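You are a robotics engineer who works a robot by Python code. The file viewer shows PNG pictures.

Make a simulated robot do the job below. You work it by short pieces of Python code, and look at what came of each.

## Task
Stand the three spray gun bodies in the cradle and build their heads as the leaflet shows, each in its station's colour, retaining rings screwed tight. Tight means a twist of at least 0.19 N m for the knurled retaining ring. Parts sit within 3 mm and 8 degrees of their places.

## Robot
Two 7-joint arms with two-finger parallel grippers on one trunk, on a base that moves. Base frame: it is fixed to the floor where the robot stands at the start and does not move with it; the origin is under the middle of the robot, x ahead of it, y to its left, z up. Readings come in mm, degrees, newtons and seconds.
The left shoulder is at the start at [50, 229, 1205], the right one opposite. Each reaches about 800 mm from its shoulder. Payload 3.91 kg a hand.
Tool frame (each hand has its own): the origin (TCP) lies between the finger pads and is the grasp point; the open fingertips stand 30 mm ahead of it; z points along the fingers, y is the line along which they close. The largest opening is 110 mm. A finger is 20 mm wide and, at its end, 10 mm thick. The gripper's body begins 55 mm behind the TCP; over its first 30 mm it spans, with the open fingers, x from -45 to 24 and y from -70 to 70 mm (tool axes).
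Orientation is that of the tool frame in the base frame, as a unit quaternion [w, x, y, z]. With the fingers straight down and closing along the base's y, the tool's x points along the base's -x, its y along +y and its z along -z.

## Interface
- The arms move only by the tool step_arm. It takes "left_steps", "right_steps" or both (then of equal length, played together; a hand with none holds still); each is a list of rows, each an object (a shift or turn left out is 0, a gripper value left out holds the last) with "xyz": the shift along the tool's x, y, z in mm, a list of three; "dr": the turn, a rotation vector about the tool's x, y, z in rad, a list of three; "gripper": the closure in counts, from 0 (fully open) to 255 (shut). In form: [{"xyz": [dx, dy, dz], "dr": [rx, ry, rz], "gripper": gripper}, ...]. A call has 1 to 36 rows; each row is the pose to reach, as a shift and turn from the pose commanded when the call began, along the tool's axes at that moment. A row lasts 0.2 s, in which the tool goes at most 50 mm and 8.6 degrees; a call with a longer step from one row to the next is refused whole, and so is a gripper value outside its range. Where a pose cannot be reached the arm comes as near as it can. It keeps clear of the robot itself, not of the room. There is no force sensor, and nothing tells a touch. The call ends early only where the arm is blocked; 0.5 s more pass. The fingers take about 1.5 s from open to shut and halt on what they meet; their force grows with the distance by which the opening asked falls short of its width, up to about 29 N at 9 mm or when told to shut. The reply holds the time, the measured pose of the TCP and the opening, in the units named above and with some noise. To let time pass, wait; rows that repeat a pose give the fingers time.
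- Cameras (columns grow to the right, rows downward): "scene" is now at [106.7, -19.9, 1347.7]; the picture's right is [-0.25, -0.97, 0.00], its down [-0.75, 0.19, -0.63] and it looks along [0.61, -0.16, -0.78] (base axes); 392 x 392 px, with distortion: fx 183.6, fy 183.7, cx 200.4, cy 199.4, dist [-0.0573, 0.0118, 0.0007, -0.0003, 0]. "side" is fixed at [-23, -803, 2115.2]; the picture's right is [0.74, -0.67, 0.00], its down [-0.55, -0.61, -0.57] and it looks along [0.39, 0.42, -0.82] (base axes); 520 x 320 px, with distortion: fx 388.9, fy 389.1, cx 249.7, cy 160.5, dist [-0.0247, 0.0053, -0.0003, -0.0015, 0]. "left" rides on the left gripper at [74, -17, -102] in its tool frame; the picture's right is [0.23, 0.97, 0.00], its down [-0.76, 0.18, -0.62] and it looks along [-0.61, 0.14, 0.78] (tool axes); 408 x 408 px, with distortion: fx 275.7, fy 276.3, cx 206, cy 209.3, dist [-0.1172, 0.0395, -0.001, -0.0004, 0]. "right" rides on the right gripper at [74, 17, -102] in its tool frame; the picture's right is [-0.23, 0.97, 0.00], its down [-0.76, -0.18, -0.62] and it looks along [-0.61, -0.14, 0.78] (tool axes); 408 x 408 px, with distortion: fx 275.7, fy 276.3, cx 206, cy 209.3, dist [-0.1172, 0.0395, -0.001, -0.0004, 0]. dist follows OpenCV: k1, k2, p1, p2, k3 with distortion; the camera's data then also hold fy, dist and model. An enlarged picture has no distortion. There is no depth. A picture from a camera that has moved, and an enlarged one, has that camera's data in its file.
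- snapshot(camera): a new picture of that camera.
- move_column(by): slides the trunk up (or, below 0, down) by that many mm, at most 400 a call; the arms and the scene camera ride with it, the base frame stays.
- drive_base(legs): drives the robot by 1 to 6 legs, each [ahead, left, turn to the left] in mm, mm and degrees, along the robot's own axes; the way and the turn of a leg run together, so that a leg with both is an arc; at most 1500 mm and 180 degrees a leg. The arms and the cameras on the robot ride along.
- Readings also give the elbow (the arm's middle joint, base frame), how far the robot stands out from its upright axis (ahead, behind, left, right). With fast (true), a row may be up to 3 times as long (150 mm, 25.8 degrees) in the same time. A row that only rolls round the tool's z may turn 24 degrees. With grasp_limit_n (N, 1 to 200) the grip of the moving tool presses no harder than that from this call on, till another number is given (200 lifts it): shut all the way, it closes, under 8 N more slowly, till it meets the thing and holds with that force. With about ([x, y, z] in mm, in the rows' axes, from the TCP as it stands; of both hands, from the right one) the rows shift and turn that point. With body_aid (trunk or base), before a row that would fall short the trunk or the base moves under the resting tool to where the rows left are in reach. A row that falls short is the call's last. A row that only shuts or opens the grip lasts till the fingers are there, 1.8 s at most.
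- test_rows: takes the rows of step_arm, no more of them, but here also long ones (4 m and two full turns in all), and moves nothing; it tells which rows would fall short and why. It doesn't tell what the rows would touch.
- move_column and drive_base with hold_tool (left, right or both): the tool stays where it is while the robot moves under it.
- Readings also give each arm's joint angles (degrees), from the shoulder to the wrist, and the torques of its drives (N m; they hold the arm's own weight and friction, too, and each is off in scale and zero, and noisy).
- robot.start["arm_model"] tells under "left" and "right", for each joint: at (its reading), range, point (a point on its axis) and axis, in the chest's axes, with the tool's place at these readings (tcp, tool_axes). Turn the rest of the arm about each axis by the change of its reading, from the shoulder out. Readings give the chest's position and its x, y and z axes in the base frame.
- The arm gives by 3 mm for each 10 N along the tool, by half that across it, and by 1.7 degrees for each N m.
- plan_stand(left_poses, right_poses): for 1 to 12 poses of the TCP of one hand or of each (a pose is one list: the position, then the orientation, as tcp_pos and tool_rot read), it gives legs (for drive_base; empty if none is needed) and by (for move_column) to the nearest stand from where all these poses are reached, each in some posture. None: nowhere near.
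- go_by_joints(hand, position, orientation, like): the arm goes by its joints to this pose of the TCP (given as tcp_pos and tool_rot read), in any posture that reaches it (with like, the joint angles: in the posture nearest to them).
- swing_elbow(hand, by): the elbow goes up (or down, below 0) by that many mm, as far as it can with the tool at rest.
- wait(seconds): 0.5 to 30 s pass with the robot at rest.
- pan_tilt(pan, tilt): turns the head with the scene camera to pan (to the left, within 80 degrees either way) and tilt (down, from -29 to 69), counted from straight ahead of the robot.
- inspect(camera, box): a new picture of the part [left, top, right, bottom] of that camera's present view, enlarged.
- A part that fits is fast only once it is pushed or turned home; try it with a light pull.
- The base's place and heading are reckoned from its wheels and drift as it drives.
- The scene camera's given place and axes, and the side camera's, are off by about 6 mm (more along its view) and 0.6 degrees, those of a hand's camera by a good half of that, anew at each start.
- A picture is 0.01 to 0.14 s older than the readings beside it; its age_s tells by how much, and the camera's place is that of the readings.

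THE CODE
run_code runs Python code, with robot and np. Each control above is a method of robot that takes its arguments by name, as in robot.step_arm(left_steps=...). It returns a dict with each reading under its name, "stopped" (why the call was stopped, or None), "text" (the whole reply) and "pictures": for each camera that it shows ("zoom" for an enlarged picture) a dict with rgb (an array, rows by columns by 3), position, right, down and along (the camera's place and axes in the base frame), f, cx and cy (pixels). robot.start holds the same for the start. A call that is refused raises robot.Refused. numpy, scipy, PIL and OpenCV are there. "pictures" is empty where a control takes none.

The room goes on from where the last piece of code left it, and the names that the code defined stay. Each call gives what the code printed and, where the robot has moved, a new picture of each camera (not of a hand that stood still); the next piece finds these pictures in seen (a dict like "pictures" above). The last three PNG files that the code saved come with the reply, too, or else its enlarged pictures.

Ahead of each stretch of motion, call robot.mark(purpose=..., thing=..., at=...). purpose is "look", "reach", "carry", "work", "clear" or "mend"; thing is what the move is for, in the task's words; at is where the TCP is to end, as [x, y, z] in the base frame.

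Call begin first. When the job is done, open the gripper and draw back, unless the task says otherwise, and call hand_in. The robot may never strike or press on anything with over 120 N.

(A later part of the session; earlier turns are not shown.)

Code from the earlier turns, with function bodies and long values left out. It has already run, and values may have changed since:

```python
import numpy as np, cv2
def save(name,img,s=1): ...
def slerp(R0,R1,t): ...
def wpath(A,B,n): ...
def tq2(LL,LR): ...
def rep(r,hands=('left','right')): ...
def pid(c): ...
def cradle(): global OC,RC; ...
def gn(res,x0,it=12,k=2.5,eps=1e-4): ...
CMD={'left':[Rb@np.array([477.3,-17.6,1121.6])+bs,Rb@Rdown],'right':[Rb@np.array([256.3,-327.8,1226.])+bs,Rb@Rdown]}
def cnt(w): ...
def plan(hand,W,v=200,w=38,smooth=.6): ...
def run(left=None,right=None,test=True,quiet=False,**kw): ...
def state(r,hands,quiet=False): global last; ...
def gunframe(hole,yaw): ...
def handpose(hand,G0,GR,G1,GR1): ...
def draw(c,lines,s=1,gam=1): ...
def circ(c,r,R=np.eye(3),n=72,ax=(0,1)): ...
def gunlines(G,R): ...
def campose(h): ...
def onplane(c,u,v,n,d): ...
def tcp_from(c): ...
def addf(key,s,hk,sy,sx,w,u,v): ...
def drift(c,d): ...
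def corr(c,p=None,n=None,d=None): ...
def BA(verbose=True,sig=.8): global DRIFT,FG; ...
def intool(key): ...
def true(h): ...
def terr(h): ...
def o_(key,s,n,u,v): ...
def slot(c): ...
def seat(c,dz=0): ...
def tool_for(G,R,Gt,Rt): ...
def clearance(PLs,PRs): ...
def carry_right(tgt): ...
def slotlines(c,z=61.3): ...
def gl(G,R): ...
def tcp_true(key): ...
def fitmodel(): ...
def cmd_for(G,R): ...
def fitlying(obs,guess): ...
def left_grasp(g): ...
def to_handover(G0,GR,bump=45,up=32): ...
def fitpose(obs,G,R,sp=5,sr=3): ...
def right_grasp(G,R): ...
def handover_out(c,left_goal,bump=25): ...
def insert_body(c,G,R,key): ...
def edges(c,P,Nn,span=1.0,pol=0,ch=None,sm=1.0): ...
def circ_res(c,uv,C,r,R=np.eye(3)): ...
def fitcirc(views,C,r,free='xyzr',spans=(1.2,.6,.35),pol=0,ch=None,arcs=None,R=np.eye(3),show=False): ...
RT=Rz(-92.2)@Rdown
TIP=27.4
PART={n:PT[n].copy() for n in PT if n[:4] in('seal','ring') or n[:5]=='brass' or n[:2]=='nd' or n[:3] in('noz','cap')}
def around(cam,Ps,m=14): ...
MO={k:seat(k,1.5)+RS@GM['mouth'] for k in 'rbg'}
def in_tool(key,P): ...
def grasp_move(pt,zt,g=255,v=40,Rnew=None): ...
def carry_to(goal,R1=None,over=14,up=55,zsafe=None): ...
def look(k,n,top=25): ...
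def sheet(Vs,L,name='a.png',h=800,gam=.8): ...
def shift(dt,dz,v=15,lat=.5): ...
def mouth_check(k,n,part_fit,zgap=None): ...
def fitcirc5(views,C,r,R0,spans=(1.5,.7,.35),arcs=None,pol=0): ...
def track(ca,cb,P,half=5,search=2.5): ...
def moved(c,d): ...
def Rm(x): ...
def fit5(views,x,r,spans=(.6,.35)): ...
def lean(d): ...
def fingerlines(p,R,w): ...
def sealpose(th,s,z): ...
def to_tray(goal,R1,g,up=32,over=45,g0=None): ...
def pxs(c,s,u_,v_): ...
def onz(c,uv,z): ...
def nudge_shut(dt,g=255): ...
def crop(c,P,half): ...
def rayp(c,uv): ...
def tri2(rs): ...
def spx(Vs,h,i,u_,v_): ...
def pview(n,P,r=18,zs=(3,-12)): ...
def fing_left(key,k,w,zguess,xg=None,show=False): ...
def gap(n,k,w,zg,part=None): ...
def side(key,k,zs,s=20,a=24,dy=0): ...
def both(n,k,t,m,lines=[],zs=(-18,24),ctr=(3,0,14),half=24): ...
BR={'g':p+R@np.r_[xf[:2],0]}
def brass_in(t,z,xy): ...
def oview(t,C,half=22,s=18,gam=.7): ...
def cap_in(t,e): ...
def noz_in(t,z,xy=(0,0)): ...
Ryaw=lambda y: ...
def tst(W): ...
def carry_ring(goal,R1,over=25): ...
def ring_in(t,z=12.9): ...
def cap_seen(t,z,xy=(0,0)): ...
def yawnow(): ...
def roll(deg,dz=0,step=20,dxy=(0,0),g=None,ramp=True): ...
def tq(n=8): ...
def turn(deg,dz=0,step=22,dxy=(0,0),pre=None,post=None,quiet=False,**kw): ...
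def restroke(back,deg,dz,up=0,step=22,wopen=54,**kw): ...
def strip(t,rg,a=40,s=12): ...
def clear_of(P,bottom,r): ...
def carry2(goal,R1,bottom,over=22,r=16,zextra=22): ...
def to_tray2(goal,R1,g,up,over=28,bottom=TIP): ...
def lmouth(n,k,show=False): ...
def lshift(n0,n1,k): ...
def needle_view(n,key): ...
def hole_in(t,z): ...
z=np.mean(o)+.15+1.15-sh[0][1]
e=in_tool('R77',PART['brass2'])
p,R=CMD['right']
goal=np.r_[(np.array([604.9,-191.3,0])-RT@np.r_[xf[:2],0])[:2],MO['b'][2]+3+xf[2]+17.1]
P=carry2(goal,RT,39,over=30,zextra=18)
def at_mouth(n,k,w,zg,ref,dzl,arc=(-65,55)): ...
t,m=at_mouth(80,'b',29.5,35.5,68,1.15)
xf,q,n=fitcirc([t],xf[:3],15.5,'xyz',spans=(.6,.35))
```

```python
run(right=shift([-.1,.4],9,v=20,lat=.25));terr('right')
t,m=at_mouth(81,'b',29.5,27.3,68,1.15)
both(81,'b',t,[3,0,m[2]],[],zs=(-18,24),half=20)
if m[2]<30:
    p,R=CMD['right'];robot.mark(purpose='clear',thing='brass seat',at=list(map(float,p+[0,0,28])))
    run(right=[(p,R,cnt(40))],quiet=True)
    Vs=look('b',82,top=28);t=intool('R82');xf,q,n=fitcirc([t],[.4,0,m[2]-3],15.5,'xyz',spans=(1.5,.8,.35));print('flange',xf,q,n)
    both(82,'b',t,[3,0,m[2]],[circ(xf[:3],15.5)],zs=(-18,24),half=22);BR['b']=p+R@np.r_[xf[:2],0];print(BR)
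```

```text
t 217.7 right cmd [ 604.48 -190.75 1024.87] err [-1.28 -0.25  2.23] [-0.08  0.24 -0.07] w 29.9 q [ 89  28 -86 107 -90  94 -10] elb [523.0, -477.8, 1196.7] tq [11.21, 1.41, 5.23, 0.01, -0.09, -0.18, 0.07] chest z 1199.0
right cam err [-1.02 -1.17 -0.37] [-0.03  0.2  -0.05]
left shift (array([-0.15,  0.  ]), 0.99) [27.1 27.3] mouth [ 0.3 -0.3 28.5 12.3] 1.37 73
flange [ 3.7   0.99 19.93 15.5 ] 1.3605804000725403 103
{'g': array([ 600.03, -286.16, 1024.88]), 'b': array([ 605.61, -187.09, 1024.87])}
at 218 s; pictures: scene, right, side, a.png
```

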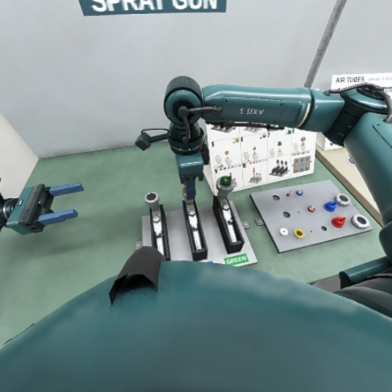

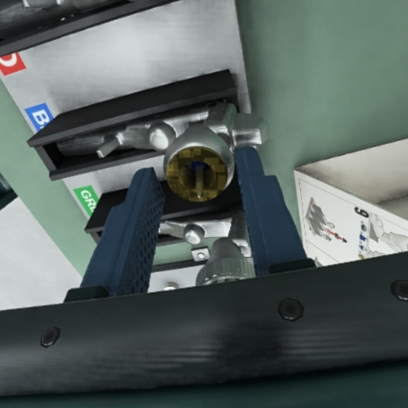

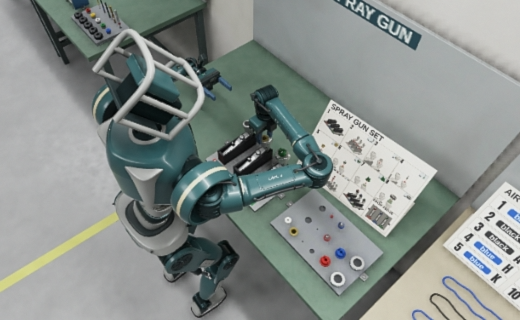

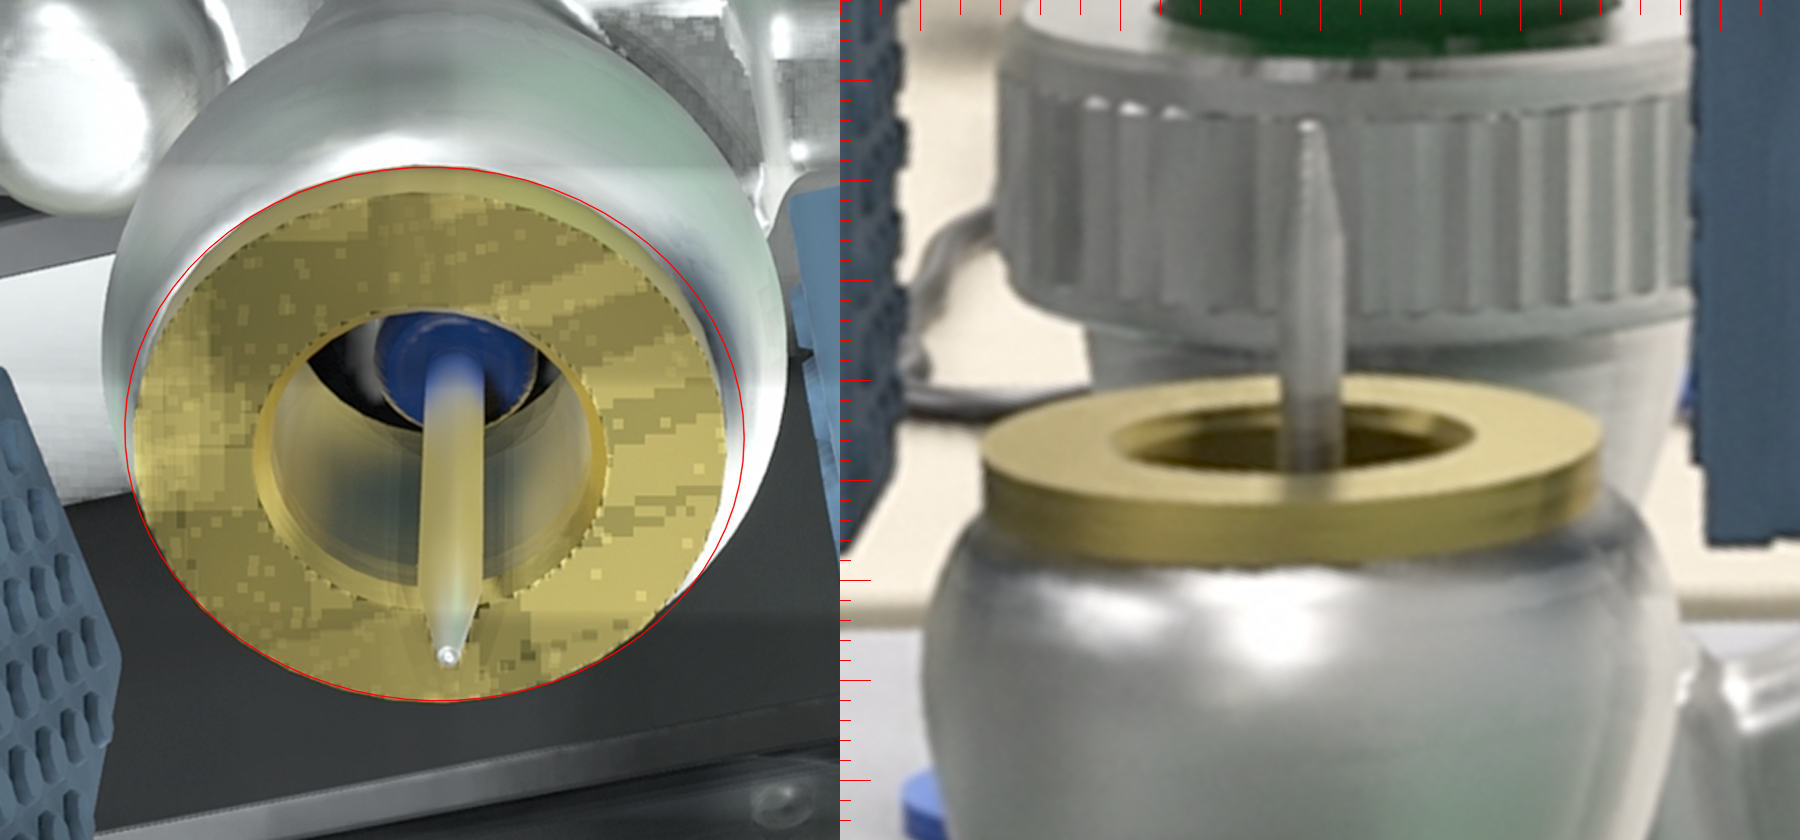

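```python
b,q,n=fitcirc([t],[.4,-.2,28.5],15.5,'xy',spans=(1.2,.7,.35),arcs=[(-60,60)],pol=1);print('brass foot',b,q)
b2,q,n=fitcirc([t],b[:3]-[0,0,3],15.5,'xy',spans=(.6,.35),arcs=[(110,250)]);print('far edge',b2,q)
BR['b']=p+R@np.r_[(b[:2]+b2[:2])/2,0];print(BR['b'])
goal=np.r_[PART['nozB'][:2],868.3+TIP]+[1,1.,.3]
robot.mark(purpose='reach',thing='blue nozzle',at=list(map(float,goal)))
P=to_tray2(goal,RT,cnt(36),up=28,over=55);print(len(P))
run(right=P);terr('right')
t=pview(83,PART['nozB'],r=15,zs=(3,-20));e=in_tool('R83',PART['nozB']);print(e)
xa,q,n=fitcirc([t],e+[0,0,10.5],11,'xy',spans=(1.5,.7,.35),arcs=[(60,300)]);xa,q,n=fitcirc([t],xa[:3],11,'xyz',spans=(.6,.35),arcs=[(-150,150)]);print('band top',xa,q,n)
sheet([t,t],([],[circ(xa[:3],11)]),'b.png',h=700)
```

```text
brass foot [-0.06 -0.31 28.5  15.5 ] 0.2779636850267334
far edge [-0.36 -0.34 25.5  15.5 ] 0.3854242618321717
[ 604.15 -190.95 1024.87]
clearance over built heads [18.7]
18
t 222.4 right cmd [ 609.74 -581.18  896.  ] err [-0.04 -0.82 -1.1 ] [-0.08  0.24 -0.15] w 35.6 q [ 70  76 -87  92 -96  74 -71] elb [330.3, -647.1, 1172.6] tq [7.71, 4.24, 5.49, -0.02, 0.1, -0.12, 0.0] chest z 1201.9
right cam err [-0.97 -1.09 -0.4 ] [-0.05  0.09 -0.04]
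[ 0.1  -0.01 11.17]
band top [-0.64  0.3  20.79 11.  ] 0.19871362081731075 114
at 222 s; pictures: scene, right, side, b.png
```

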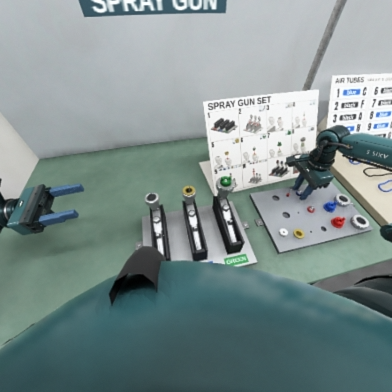

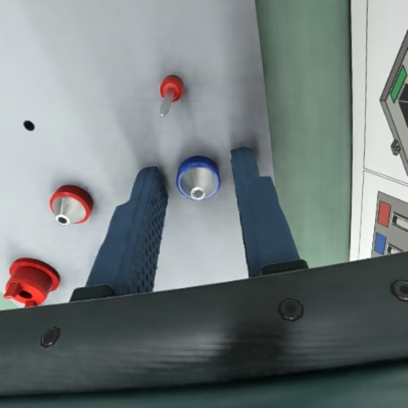

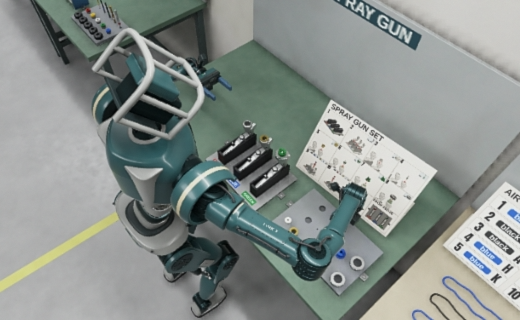

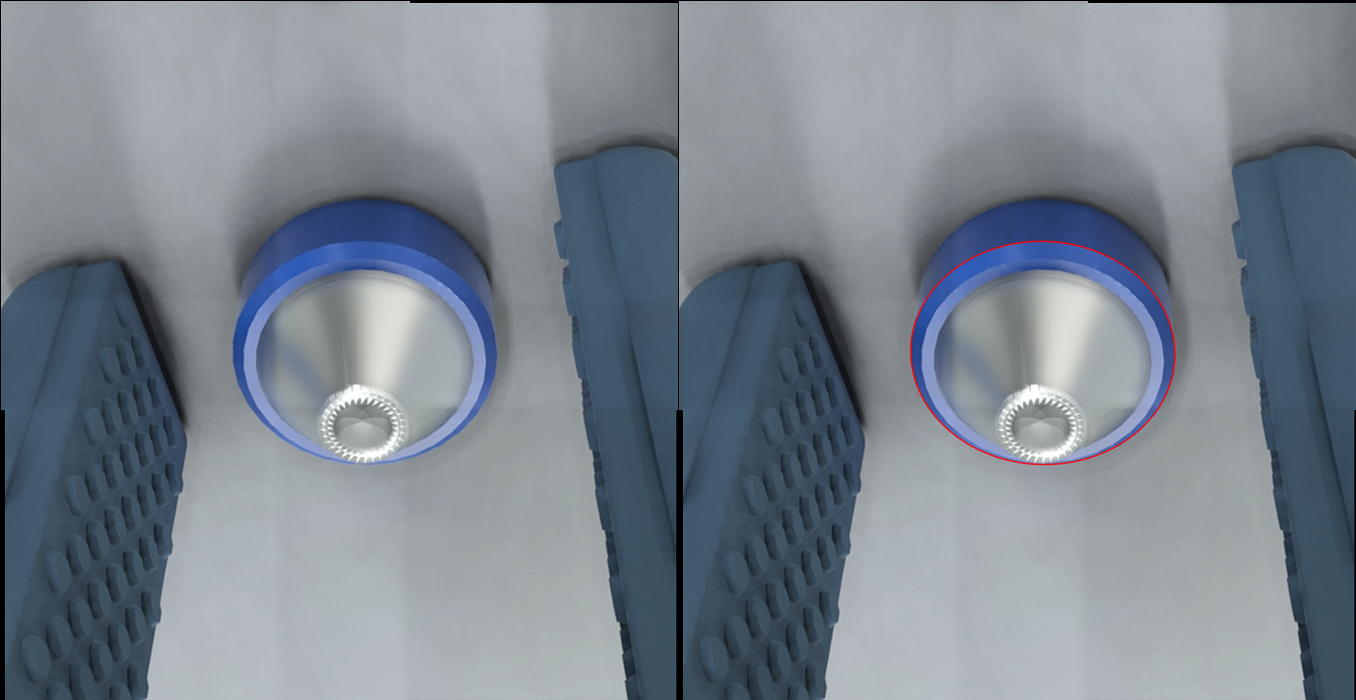

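```python
p,R=CMD['right'];run(right=[(p,R,255)])
t=pview(84,PART['nozB'],r=15,zs=(3,-20));xa,q,n=fitcirc([t],xa[:3]*[1,0,1],11,'xyz',spans=(.8,.5,.35),arcs=[(-150,150)]);print('band top',xa,q,n)
assert 20<last['right_width']<22
goal=np.r_[(BR['b']+[.4,0,0]-RT@np.r_[xa[:2],0])[:2],MO['b'][2]+22.5+xa[2]+17.2]
robot.mark(purpose='carry',thing='blue nozzle',at=list(map(float,np.r_[goal[:2],1028])))
P=carry2(goal,RT,38,over=18,zextra=20,r=12)
print([np.round(x[0]-[goal[0],goal[1],997+38]).tolist() for x in P[-7:]])
run(right=P);terr('right')
def lz(n,k,w,zg,ref,dzl,top=40):
    Vs=look(k,n,top=top);sh=lshift(ref,n,k);o,_=fing_left('L%d'%n,k,w,zg);z=np.mean(o)+.15+dzl-sh[0][1];print('left shift',sh,np.round(o,2),'mouth z',round(z,2));return intool('R%d'%n),z
t,z=lz(85,'b',20.9,59,68,1.15,top=50)
b,q,n=fitcirc([t],[xa[0],0,z],15.5,'xy',spans=(2,.8,.35),arcs=[(-70,70)],pol=1);print('brass foot',b,q)
hb=brass_in(t,z-3.05,b[:2])
xa,q,n=fitcirc([t],xa[:3],11,'xyz',spans=(.8,.5,.35),arcs=[(-150,150)]);print('band top',xa,q,n)
both(85,'b',t,[2,0,z-8],[circ(hb,9.22),circ(hb,15.5)],zs=(-4,44),half=26)
```

```text
t 223.1 right cmd [ 609.74 -581.18  896.  ] err [ 0.06 -0.92 -1.3 ] [-0.08  0.24 -0.15] w 20.9 q [ 70  76 -87  92 -96  74 -71] elb [330.3, -647.1, 1172.6] tq [8.07, 4.7, 5.49, 0.18, 0.08, 0.0, 0.04] chest z 1201.9
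band top [-1.77 -0.58 22.94 11.  ] 0.8182061576702473 99
clearance over built heads [18.7]
[[0.0, -86.0, 50.0], [0.0, -50.0, 49.0], [0.0, -21.0, 45.0], [0.0, -5.0, 39.0], [0.0, -0.0, 32.0], [0.0, -0.0, 27.0], [0.0, -0.0, 25.0]]
t 227.0 right cmd [ 605.19 -189.21 1059.72] err [ 0.11 -0.39 -0.32] [-0.08  0.24 -0.15] w 20.9 q [ 92  28 -83 106 -86  97 -10] elb [524.3, -478.7, 1211.9] tq [11.81, 0.73, 5.75, -0.22, 0.02, -0.09, 0.06] chest z 1198.9
right cam err [-0.8  -0.16 -0.19] [-0.    0.1  -0.08]
left shift (array([ 0.  , -0.05]), 1.0) [60.7 61. ] mouth z 62.2
brass foot [-1.94 -1.26 62.2  15.5 ] 0.3718861110845166
hole [-2.23 -1.31 59.15  9.22] 1.14 111
flange foot [-1.92 -1.26 62.15 15.5 ] 0.36 120
hole, free [-2.7  -1.45 60.25  9.22] 1.08 109
band top [-0.43 -0.13 20.43 11.  ] 0.2934883391639247 92
at 227 s; pictures: scene, right, side, a.png
```

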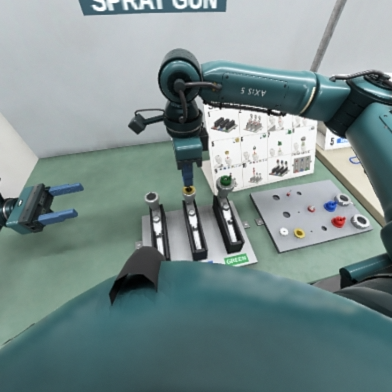

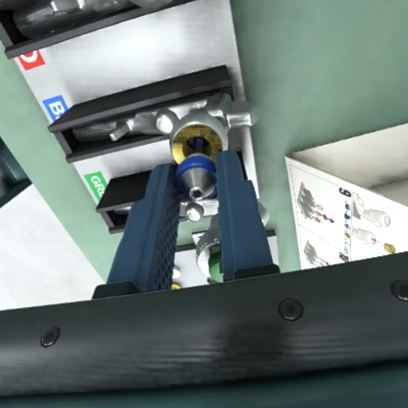

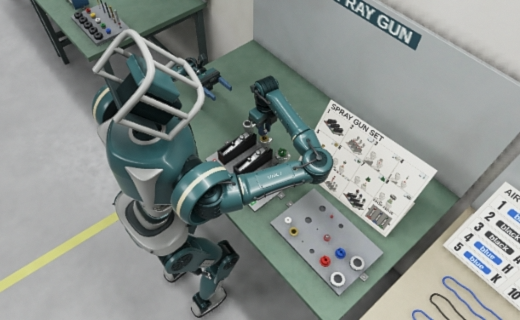

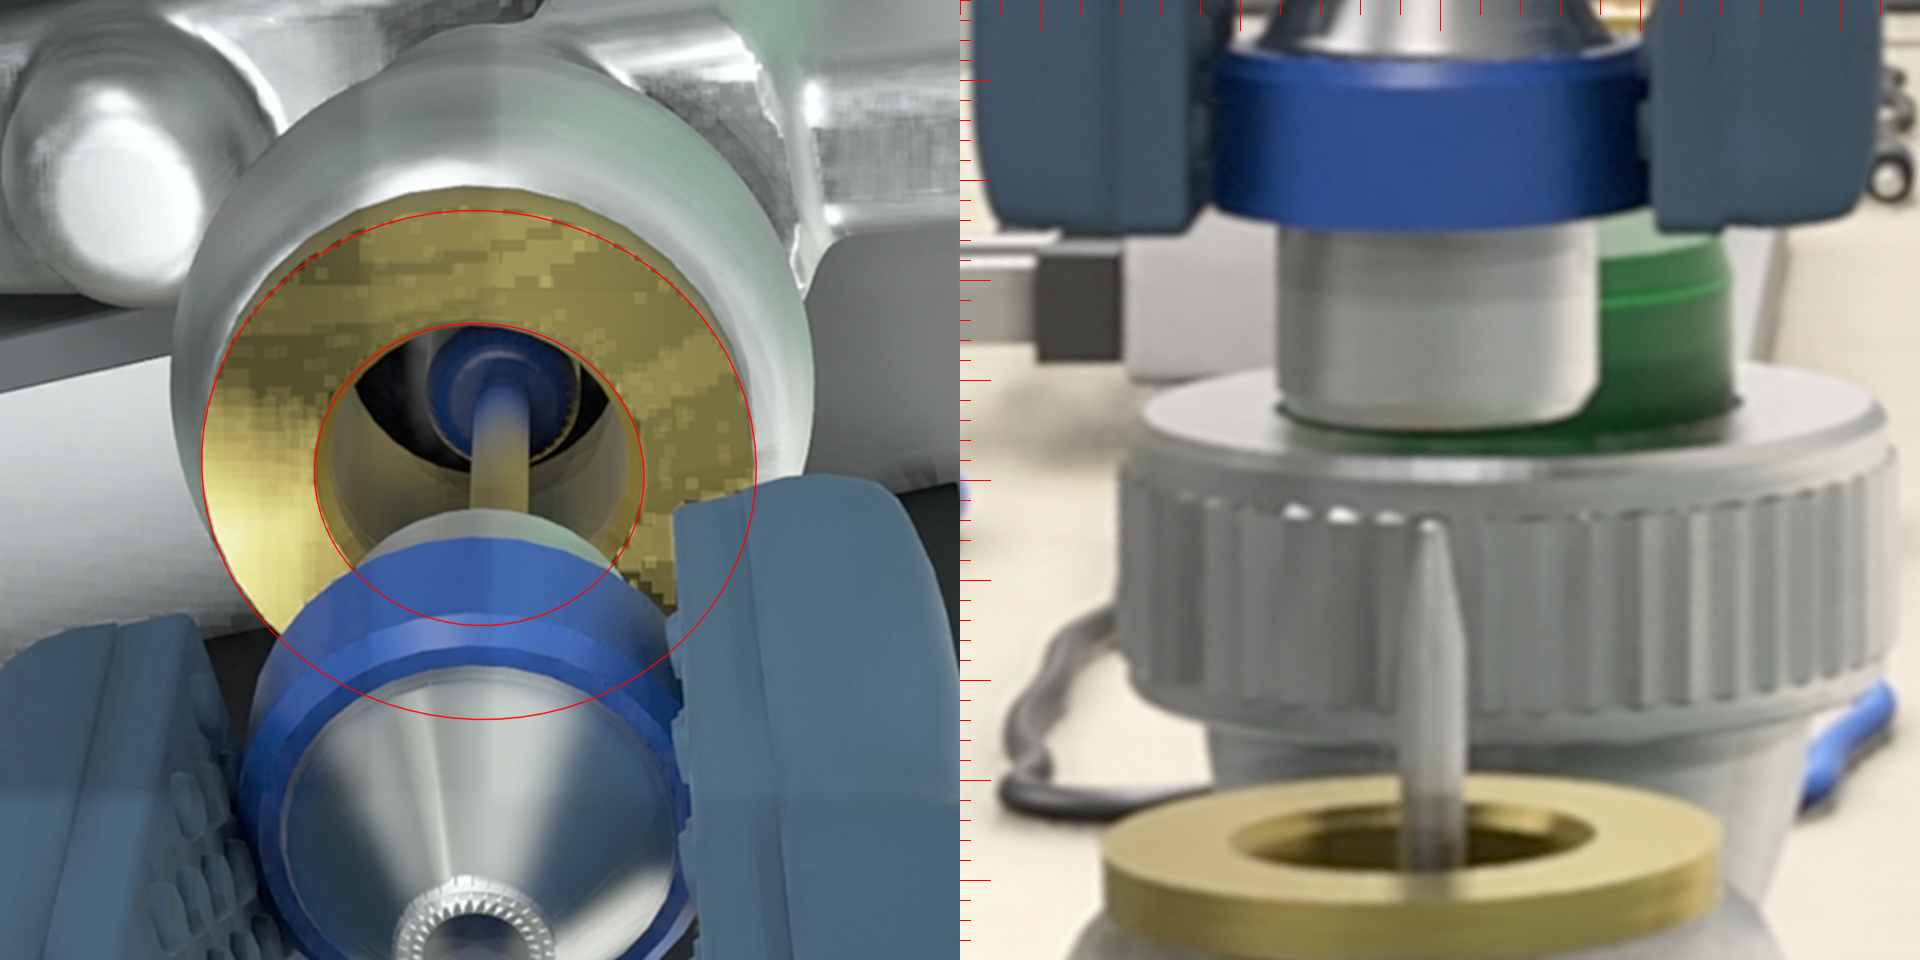

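```python
run(right=shift([-1.5,-.6],30.6,v=28,lat=.15));terr('right')
t,z=lz(86,'b',20.9,30.5,68,1.15)
xa,q,n=fitcirc([t],xa[:3],11,'xyz',spans=(.8,.5,.35),arcs=[(-150,150)]);print('band top',xa,q,n)
both(86,'b',t,[2,0,z],[],zs=(-12,30),half=26)
```

```text
t 228.8 right cmd [ 604.53 -190.68 1029.12] err [-0.53 -0.72  0.38] [-0.08  0.24 -0.15] w 20.9 q [ 89  28 -85 107 -90  95 -10] elb [523.1, -478.3, 1196.6] tq [11.77, 1.41, 5.85, 0.01, 0.01, -0.1, 0.03] chest z 1198.9
right cam err [-1.09 -1.15  0.06] [0.04 0.1  0.03]
left shift (array([0., 0.]), 1.0) [30.9 30.8] mouth z 32.15
band top [-0.41 -0.12 20.38 11.  ] 0.33221229129375934 92
at 229 s; pictures: scene, right, side, a.png
```

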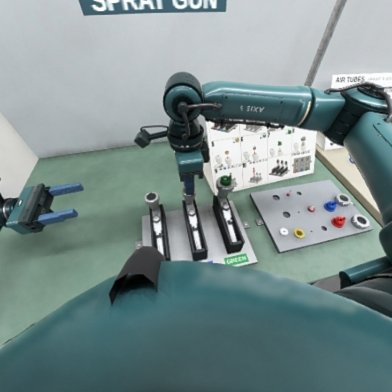

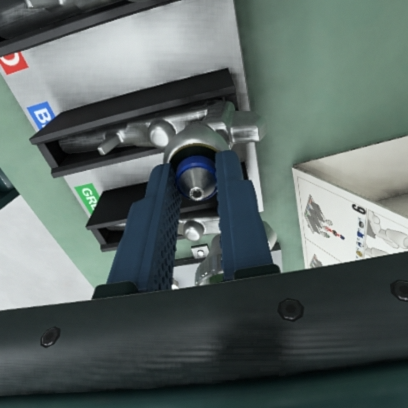

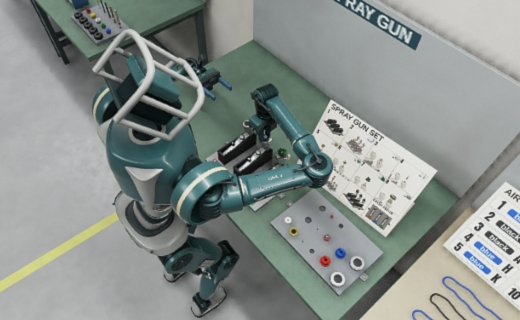

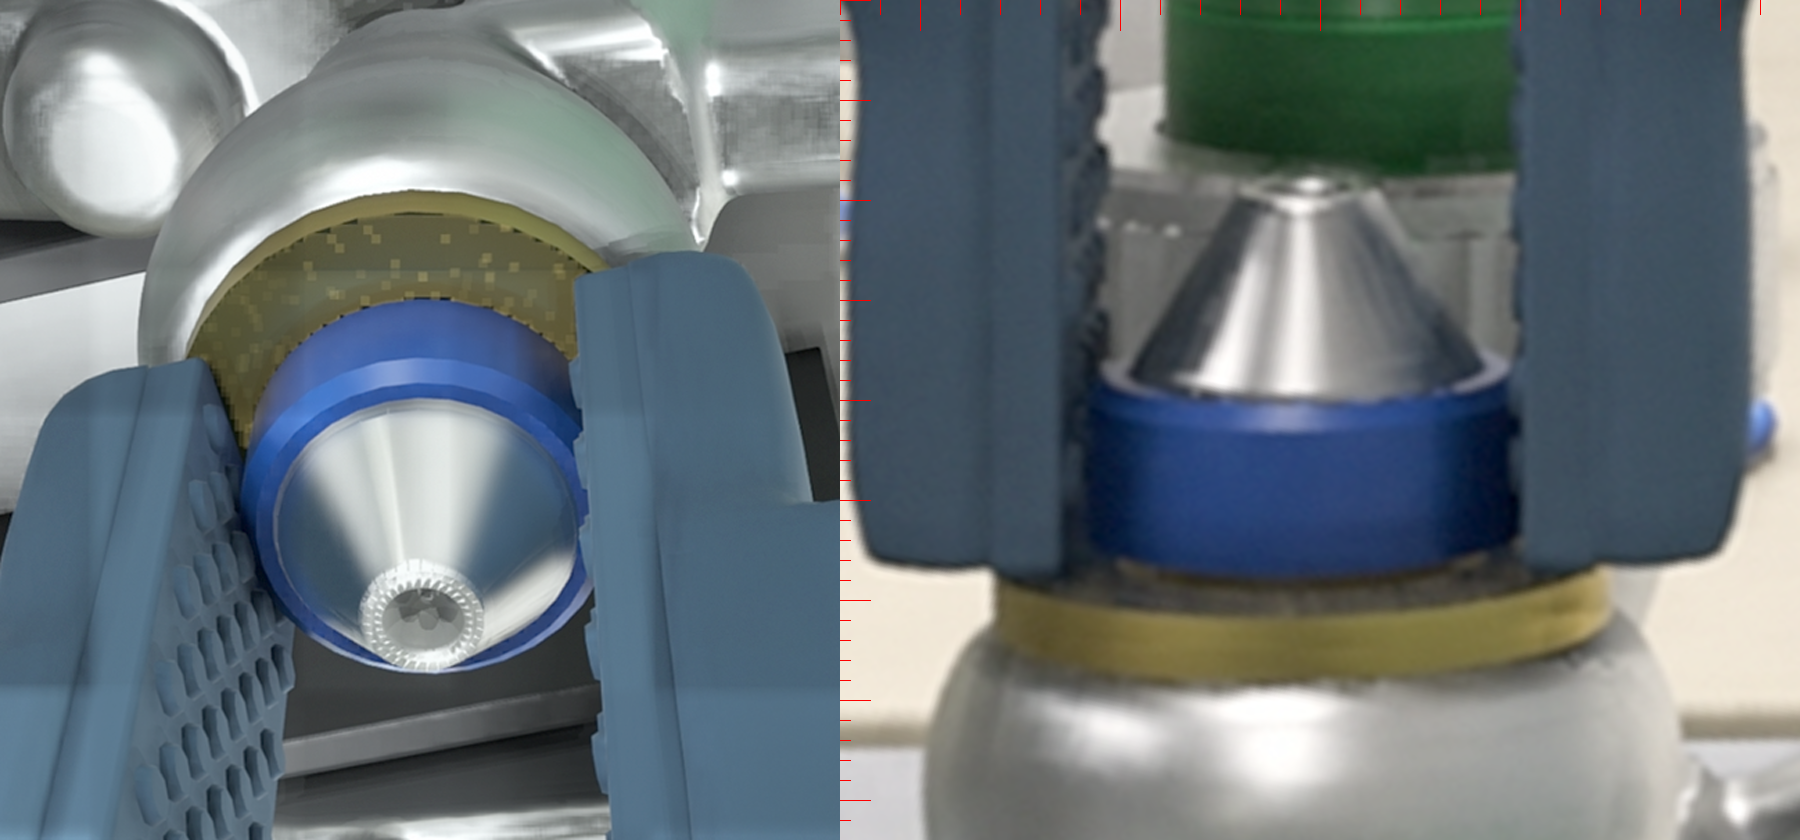

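```python
p,R=CMD['right']
robot.mark(purpose='clear',thing='blue nozzle',at=list(map(float,p+[0,0,26])))
run(right=[(p,R,cnt(32))],quiet=True)
t,z=lz(87,'b',32,30.8,68,1.15)
xa,q,n=fitcirc([t],xa[:3]+[0,0,1.4],11,'xyz',spans=(.8,.5,.35),arcs=[(-150,150)]);print('band top',xa,q,n,'above mouth',z-xa[2])
NZ={'b':p+R@np.r_[xa[:2],0]};print(NZ)
both(87,'b',t,[2,0,z],[],zs=(-12,30),half=26)
t48=intool('R48');save('b.png',np.hstack([oview(t48,in_tool('R48',PART[k]+[0,0,9.2])) for k in('capB','capR')]))
```

```text
left shift (array([-0.1 , -0.05]), 0.99) [30.6 30.7] mouth z 32.0
band top [-0.03 -0.42 21.44 11.  ] 0.2749591738682276 120 above mouth 10.55922131107847
{'b': array([ 604.11, -190.7 , 1029.12])}
at 229 s; pictures: scene, right, side, a.png, b.png
```

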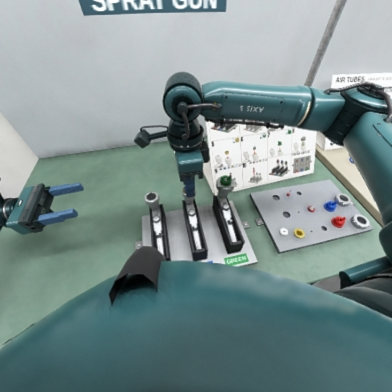

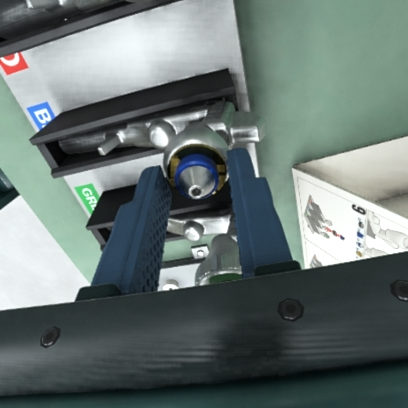

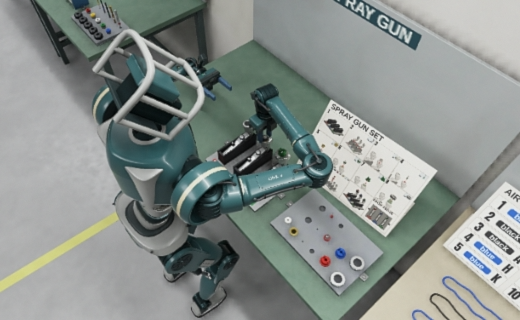

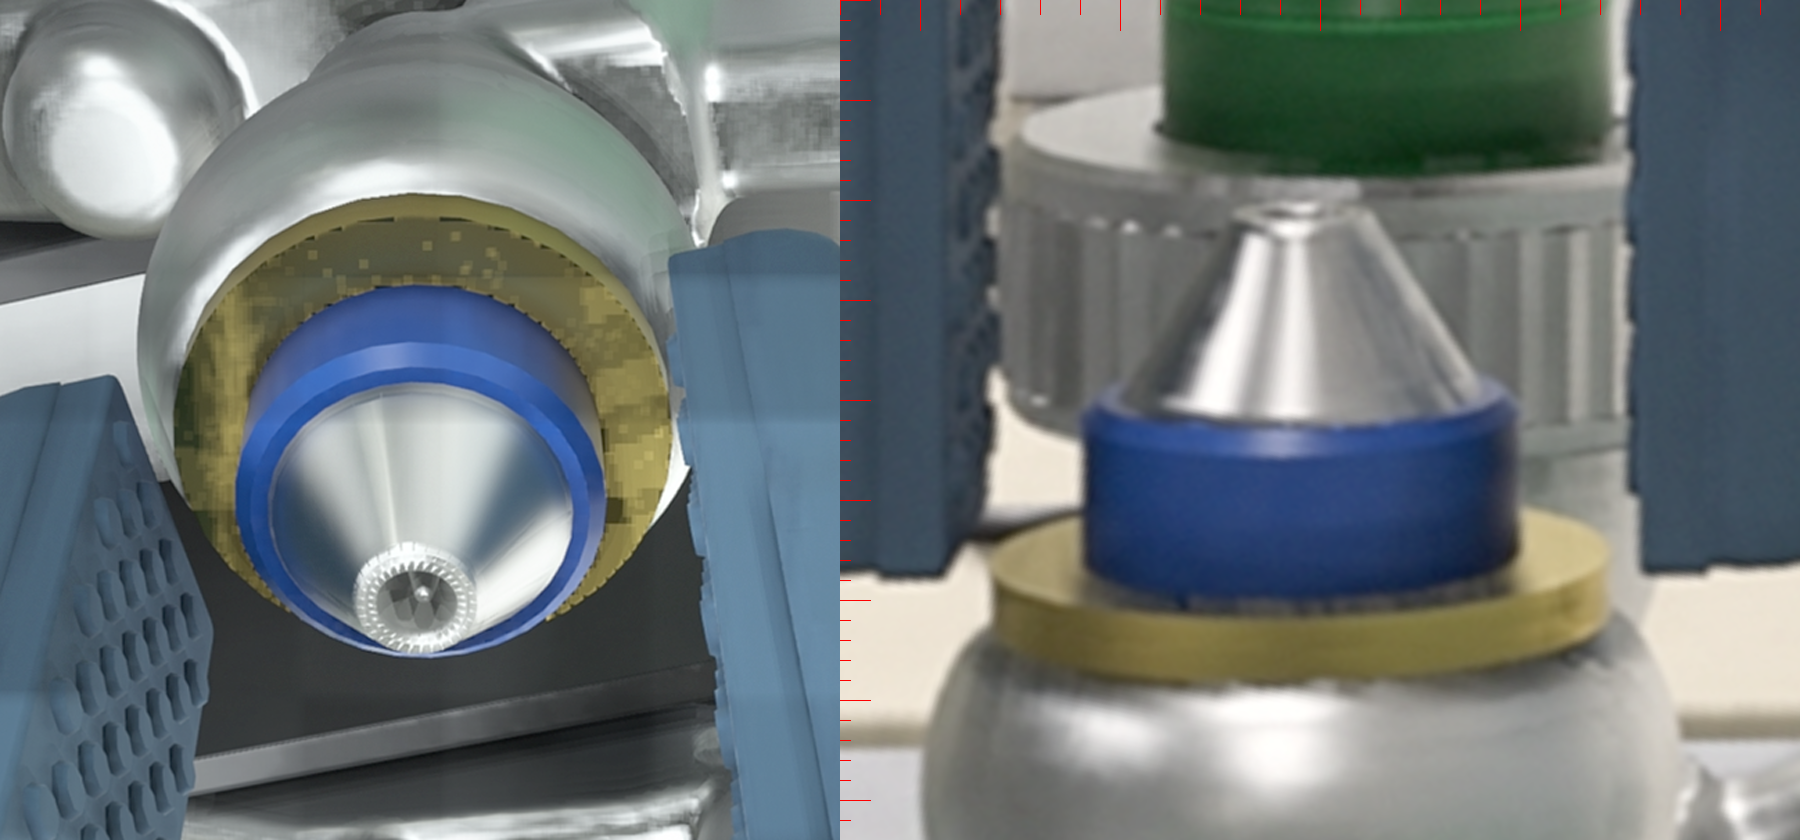

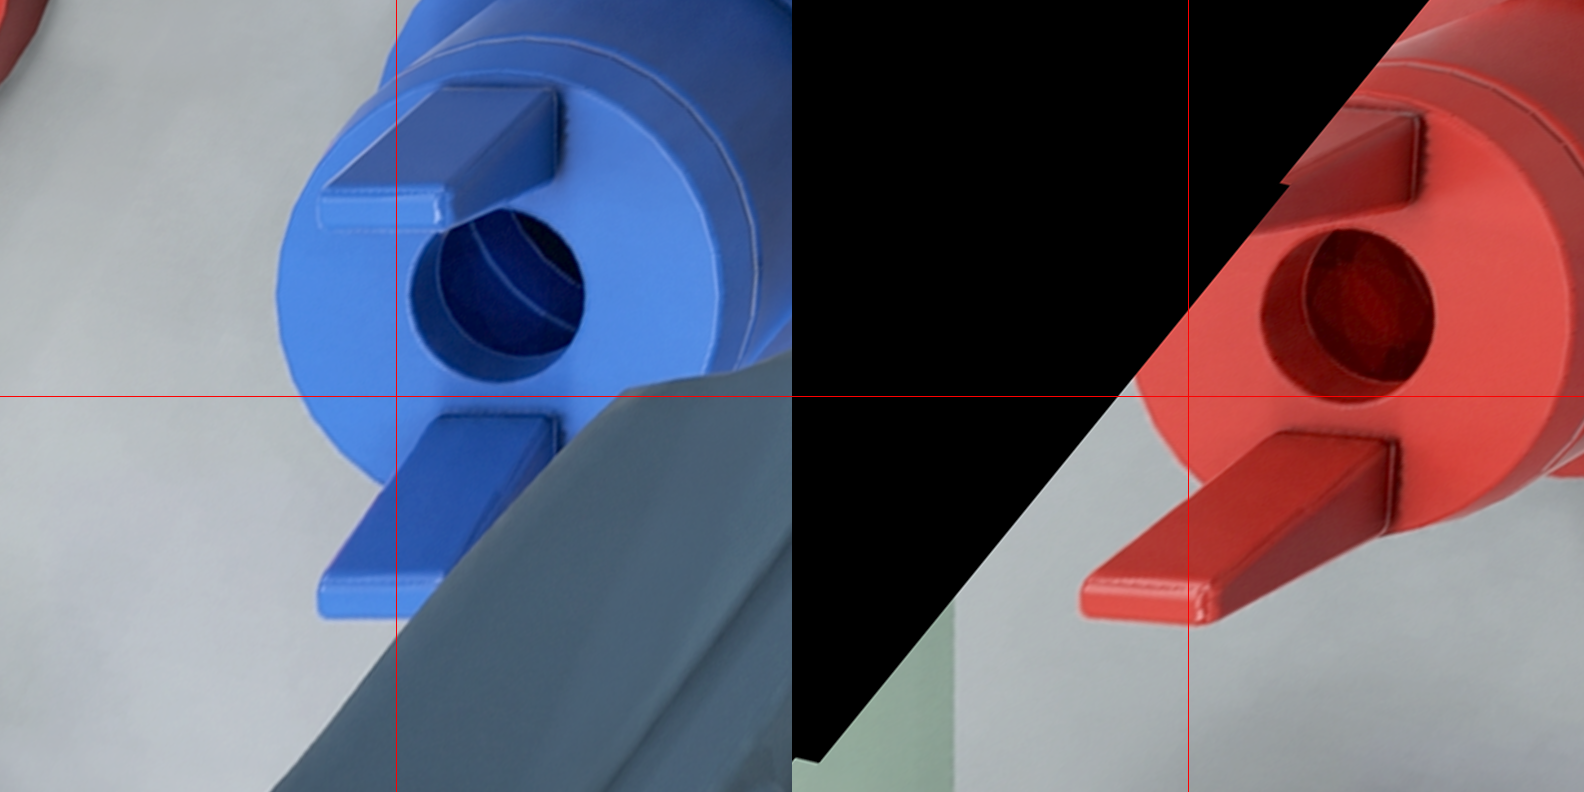

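```python
goal=np.r_[PART['capB'][:2],901+TIP]+[1,1.,0]
robot.mark(purpose='reach',thing='blue air cap',at=list(map(float,goal-[0,0,28])))
P=to_tray2(goal,RT,cnt(40),up=26,over=26);print(len(P))
run(right=P);terr('right')
def cap_view(n,key):
    t=pview(n,PART[key],r=20,zs=(12,-20));e=in_tool('R%d'%n,PART[key]);print('expected',e)
    a,q,nn=fitcirc([t],e,5.4,'xy',spans=(2,.8,.35));f,q2,nn=fitcirc([t],a[:3]+[0,0,18.4],17.75,'xy',spans=(1.2,.6,.35),arcs=[(-60,60)]);print('hole',a,round(q,2),'foot',f,round(q2,2))
    save('b.png',np.hstack([oview(t,a[:3]),oview(t,a[:3]-[0,0,9])]));return t,a[:3],f[:3]
t,a,f=cap_view(88,'capB')
```

```text
clearance over built heads [19.0]
18
t 233.4 right cmd [ 529.12 -646.62  928.4 ] err [-0.32 -0.98  0.  ] [-0.08  0.24 -0.07] w 39.9 q [ 71  94 -86 100 -92  75 -82] elb [239.8, -658.4, 1197.6] tq [4.67, 4.66, 5.38, -0.2, 0.01, -0.08, 0.09] chest z 1197.1
right cam err [-1.15 -0.95 -0.43] [ 0.    0.21 -0.02]
expected [-0.04  0.3  43.17]
hole [ 0.71  0.78 43.17  5.4 ] 0.38 foot [ 0.62  0.76 61.57 17.75] 0.27
at 233 s; pictures: scene, right, side, b.png
```

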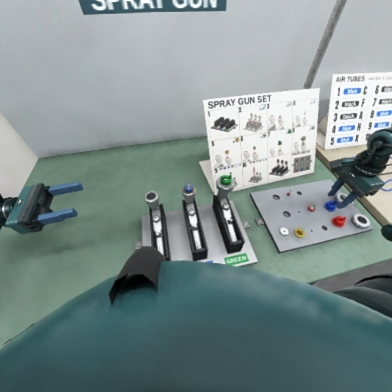

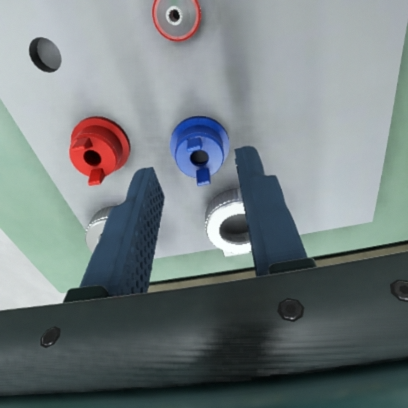

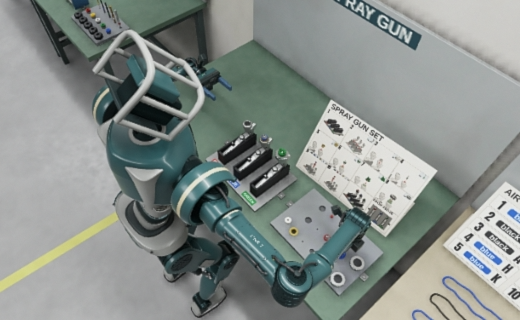

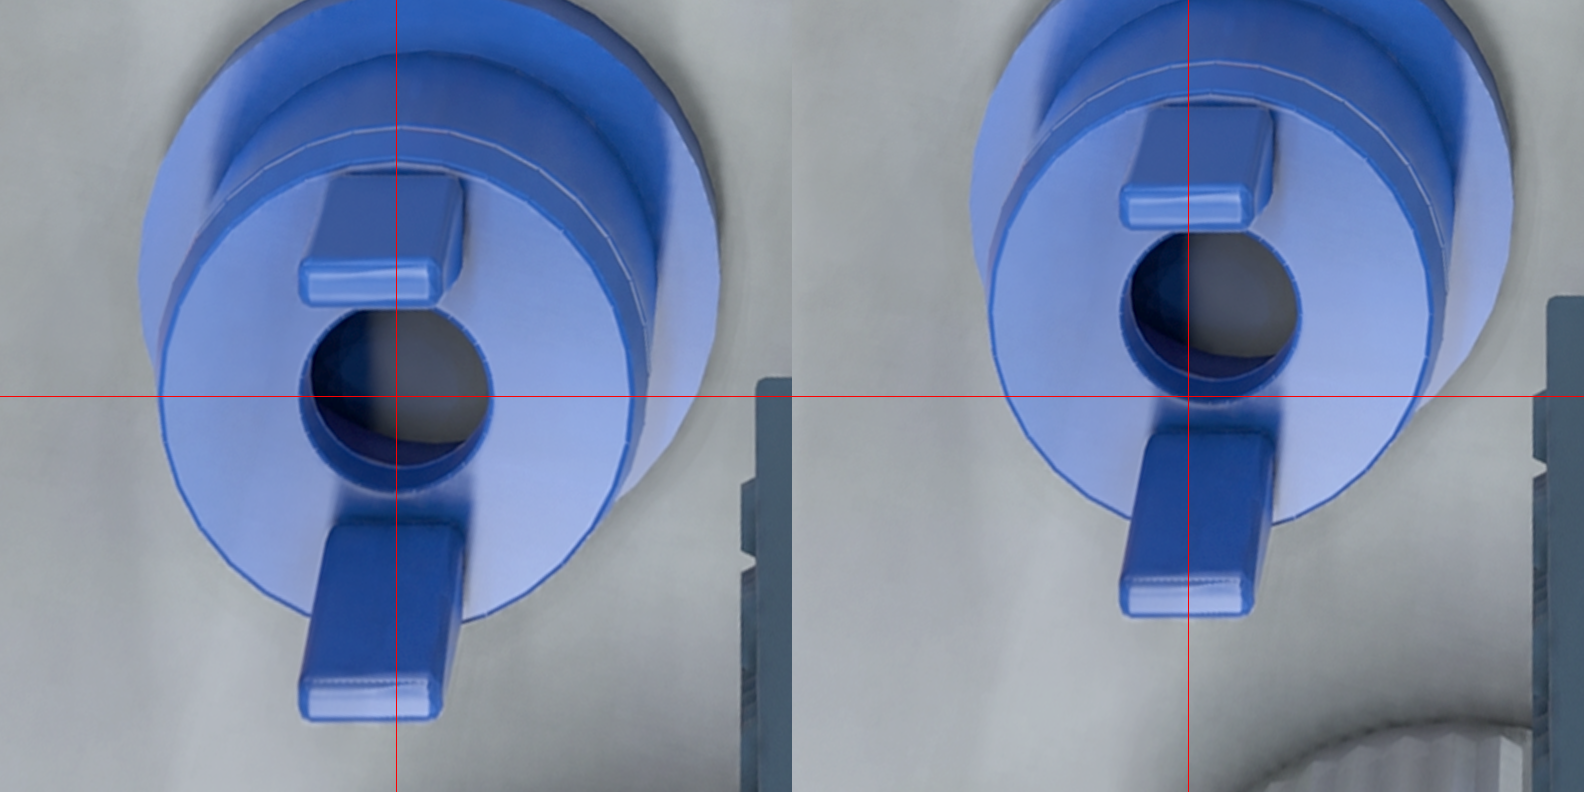

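```python
run(right=grasp_move(a,17.0,v=55));terr('right')
t=pview(89,PART['capB'],r=20,zs=(12,-20))
def cap_held(t,z=16.5):
    a,q,n=fitcirc([t],[0,0,z],5.4,'xy',spans=(2,.8,.35))
    b,q2,n=fitcirc([t],a[:3],13.2,'xyz',spans=(.6,.35),arcs=[(100,260)],pol=0)
    f,q3,n=fitcirc([t],a[:3]+[0,0,18.4],17.75,'xy',spans=(1.2,.6,.35),arcs=[(-60,60)]);print('hole',a,round(q,2),'face',b,round(q2,2),'foot',f,round(q3,2));return a[:3],f[:3]
a,f=cap_held(t);save('b.png',np.hstack([oview(t,a),oview(t,a-[0,0,9])]))
assert 26.3<last['right_width']<28 and np.linalg.norm(a[:2])<2.5
goal=np.r_[(NZ['b']-RT@np.r_[f[:2],0])[:2],MO['b'][2]+15+35]
robot.mark(purpose='carry',thing='blue air cap',at=list(map(float,np.r_[goal[:2],1035])))
P=carry2(goal,RT,35,over=22,zextra=18,r=18)
print([np.round(x[0]-[goal[0],goal[1],997+35]).tolist() for x in P[-7:]])
run(right=P);terr('right')
t,z=lz(90,'b',27.1,49,68,1.15,top=44)
na,nb=noz_in(t,z,(0,0))
both(90,'b',t,[2,0,z-8],[circ(nb,15.5)],zs=(-6,42),half=28)
```

```text
t 235.4 right cmd [ 529.92 -645.94  902.23] err [-0.72  0.24  0.87] [ 0.    0.16 -0.15] w 27.1 q [ 68  92 -88  99 -92  70 -81] elb [249.4, -659.0, 1194.2] tq [5.11, 5.45, 5.52, 0.04, 0.08, -0.02, 0.06] chest z 1197.1
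right cam err [-1.32 -0.49 -0.69] [ 0.08  0.11 -0.06]
hole [-0.35  0.1  16.5   5.4 ] 0.73 face [-2.08 -0.52 19.01 13.2 ] 0.44 foot [-0.79  0.   34.9  17.75] 0.33
clearance over built heads [16.0]
[[-3.0, -66.0, 47.0], [-0.0, -33.0, 44.0], [0.0, -12.0, 38.0], [0.0, -1.0, 30.0], [0.0, 0.0, 22.0], [0.0, 0.0, 17.0], [0.0, 0.0, 15.0]]
t 239.7 right cmd [ 604.14 -189.91 1047.09] err [-1.14 -1.09  0.81] [ 0.    0.16 -0.15] w 27.1 q [ 90  28 -83 106 -88  97 -10] elb [522.2, -478.5, 1205.1] tq [11.88, 1.04, 5.71, -0.18, 0.04, -0.07, 0.06] chest z 1200.3
right cam err [-2.07 -0.98  1.56] [-0.07  0.18 -0.06]
left shift (array([-0.1 , -0.05]), 0.99) [49.4 49.6] mouth z 50.85
brass foot [-0.34  0.38 50.85 15.5 ] 0.21 120
band foot [ 0.45  0.4  47.75 11.  ] 0.89 71
at 240 s; pictures: scene, right, side, b.png, a.png
```

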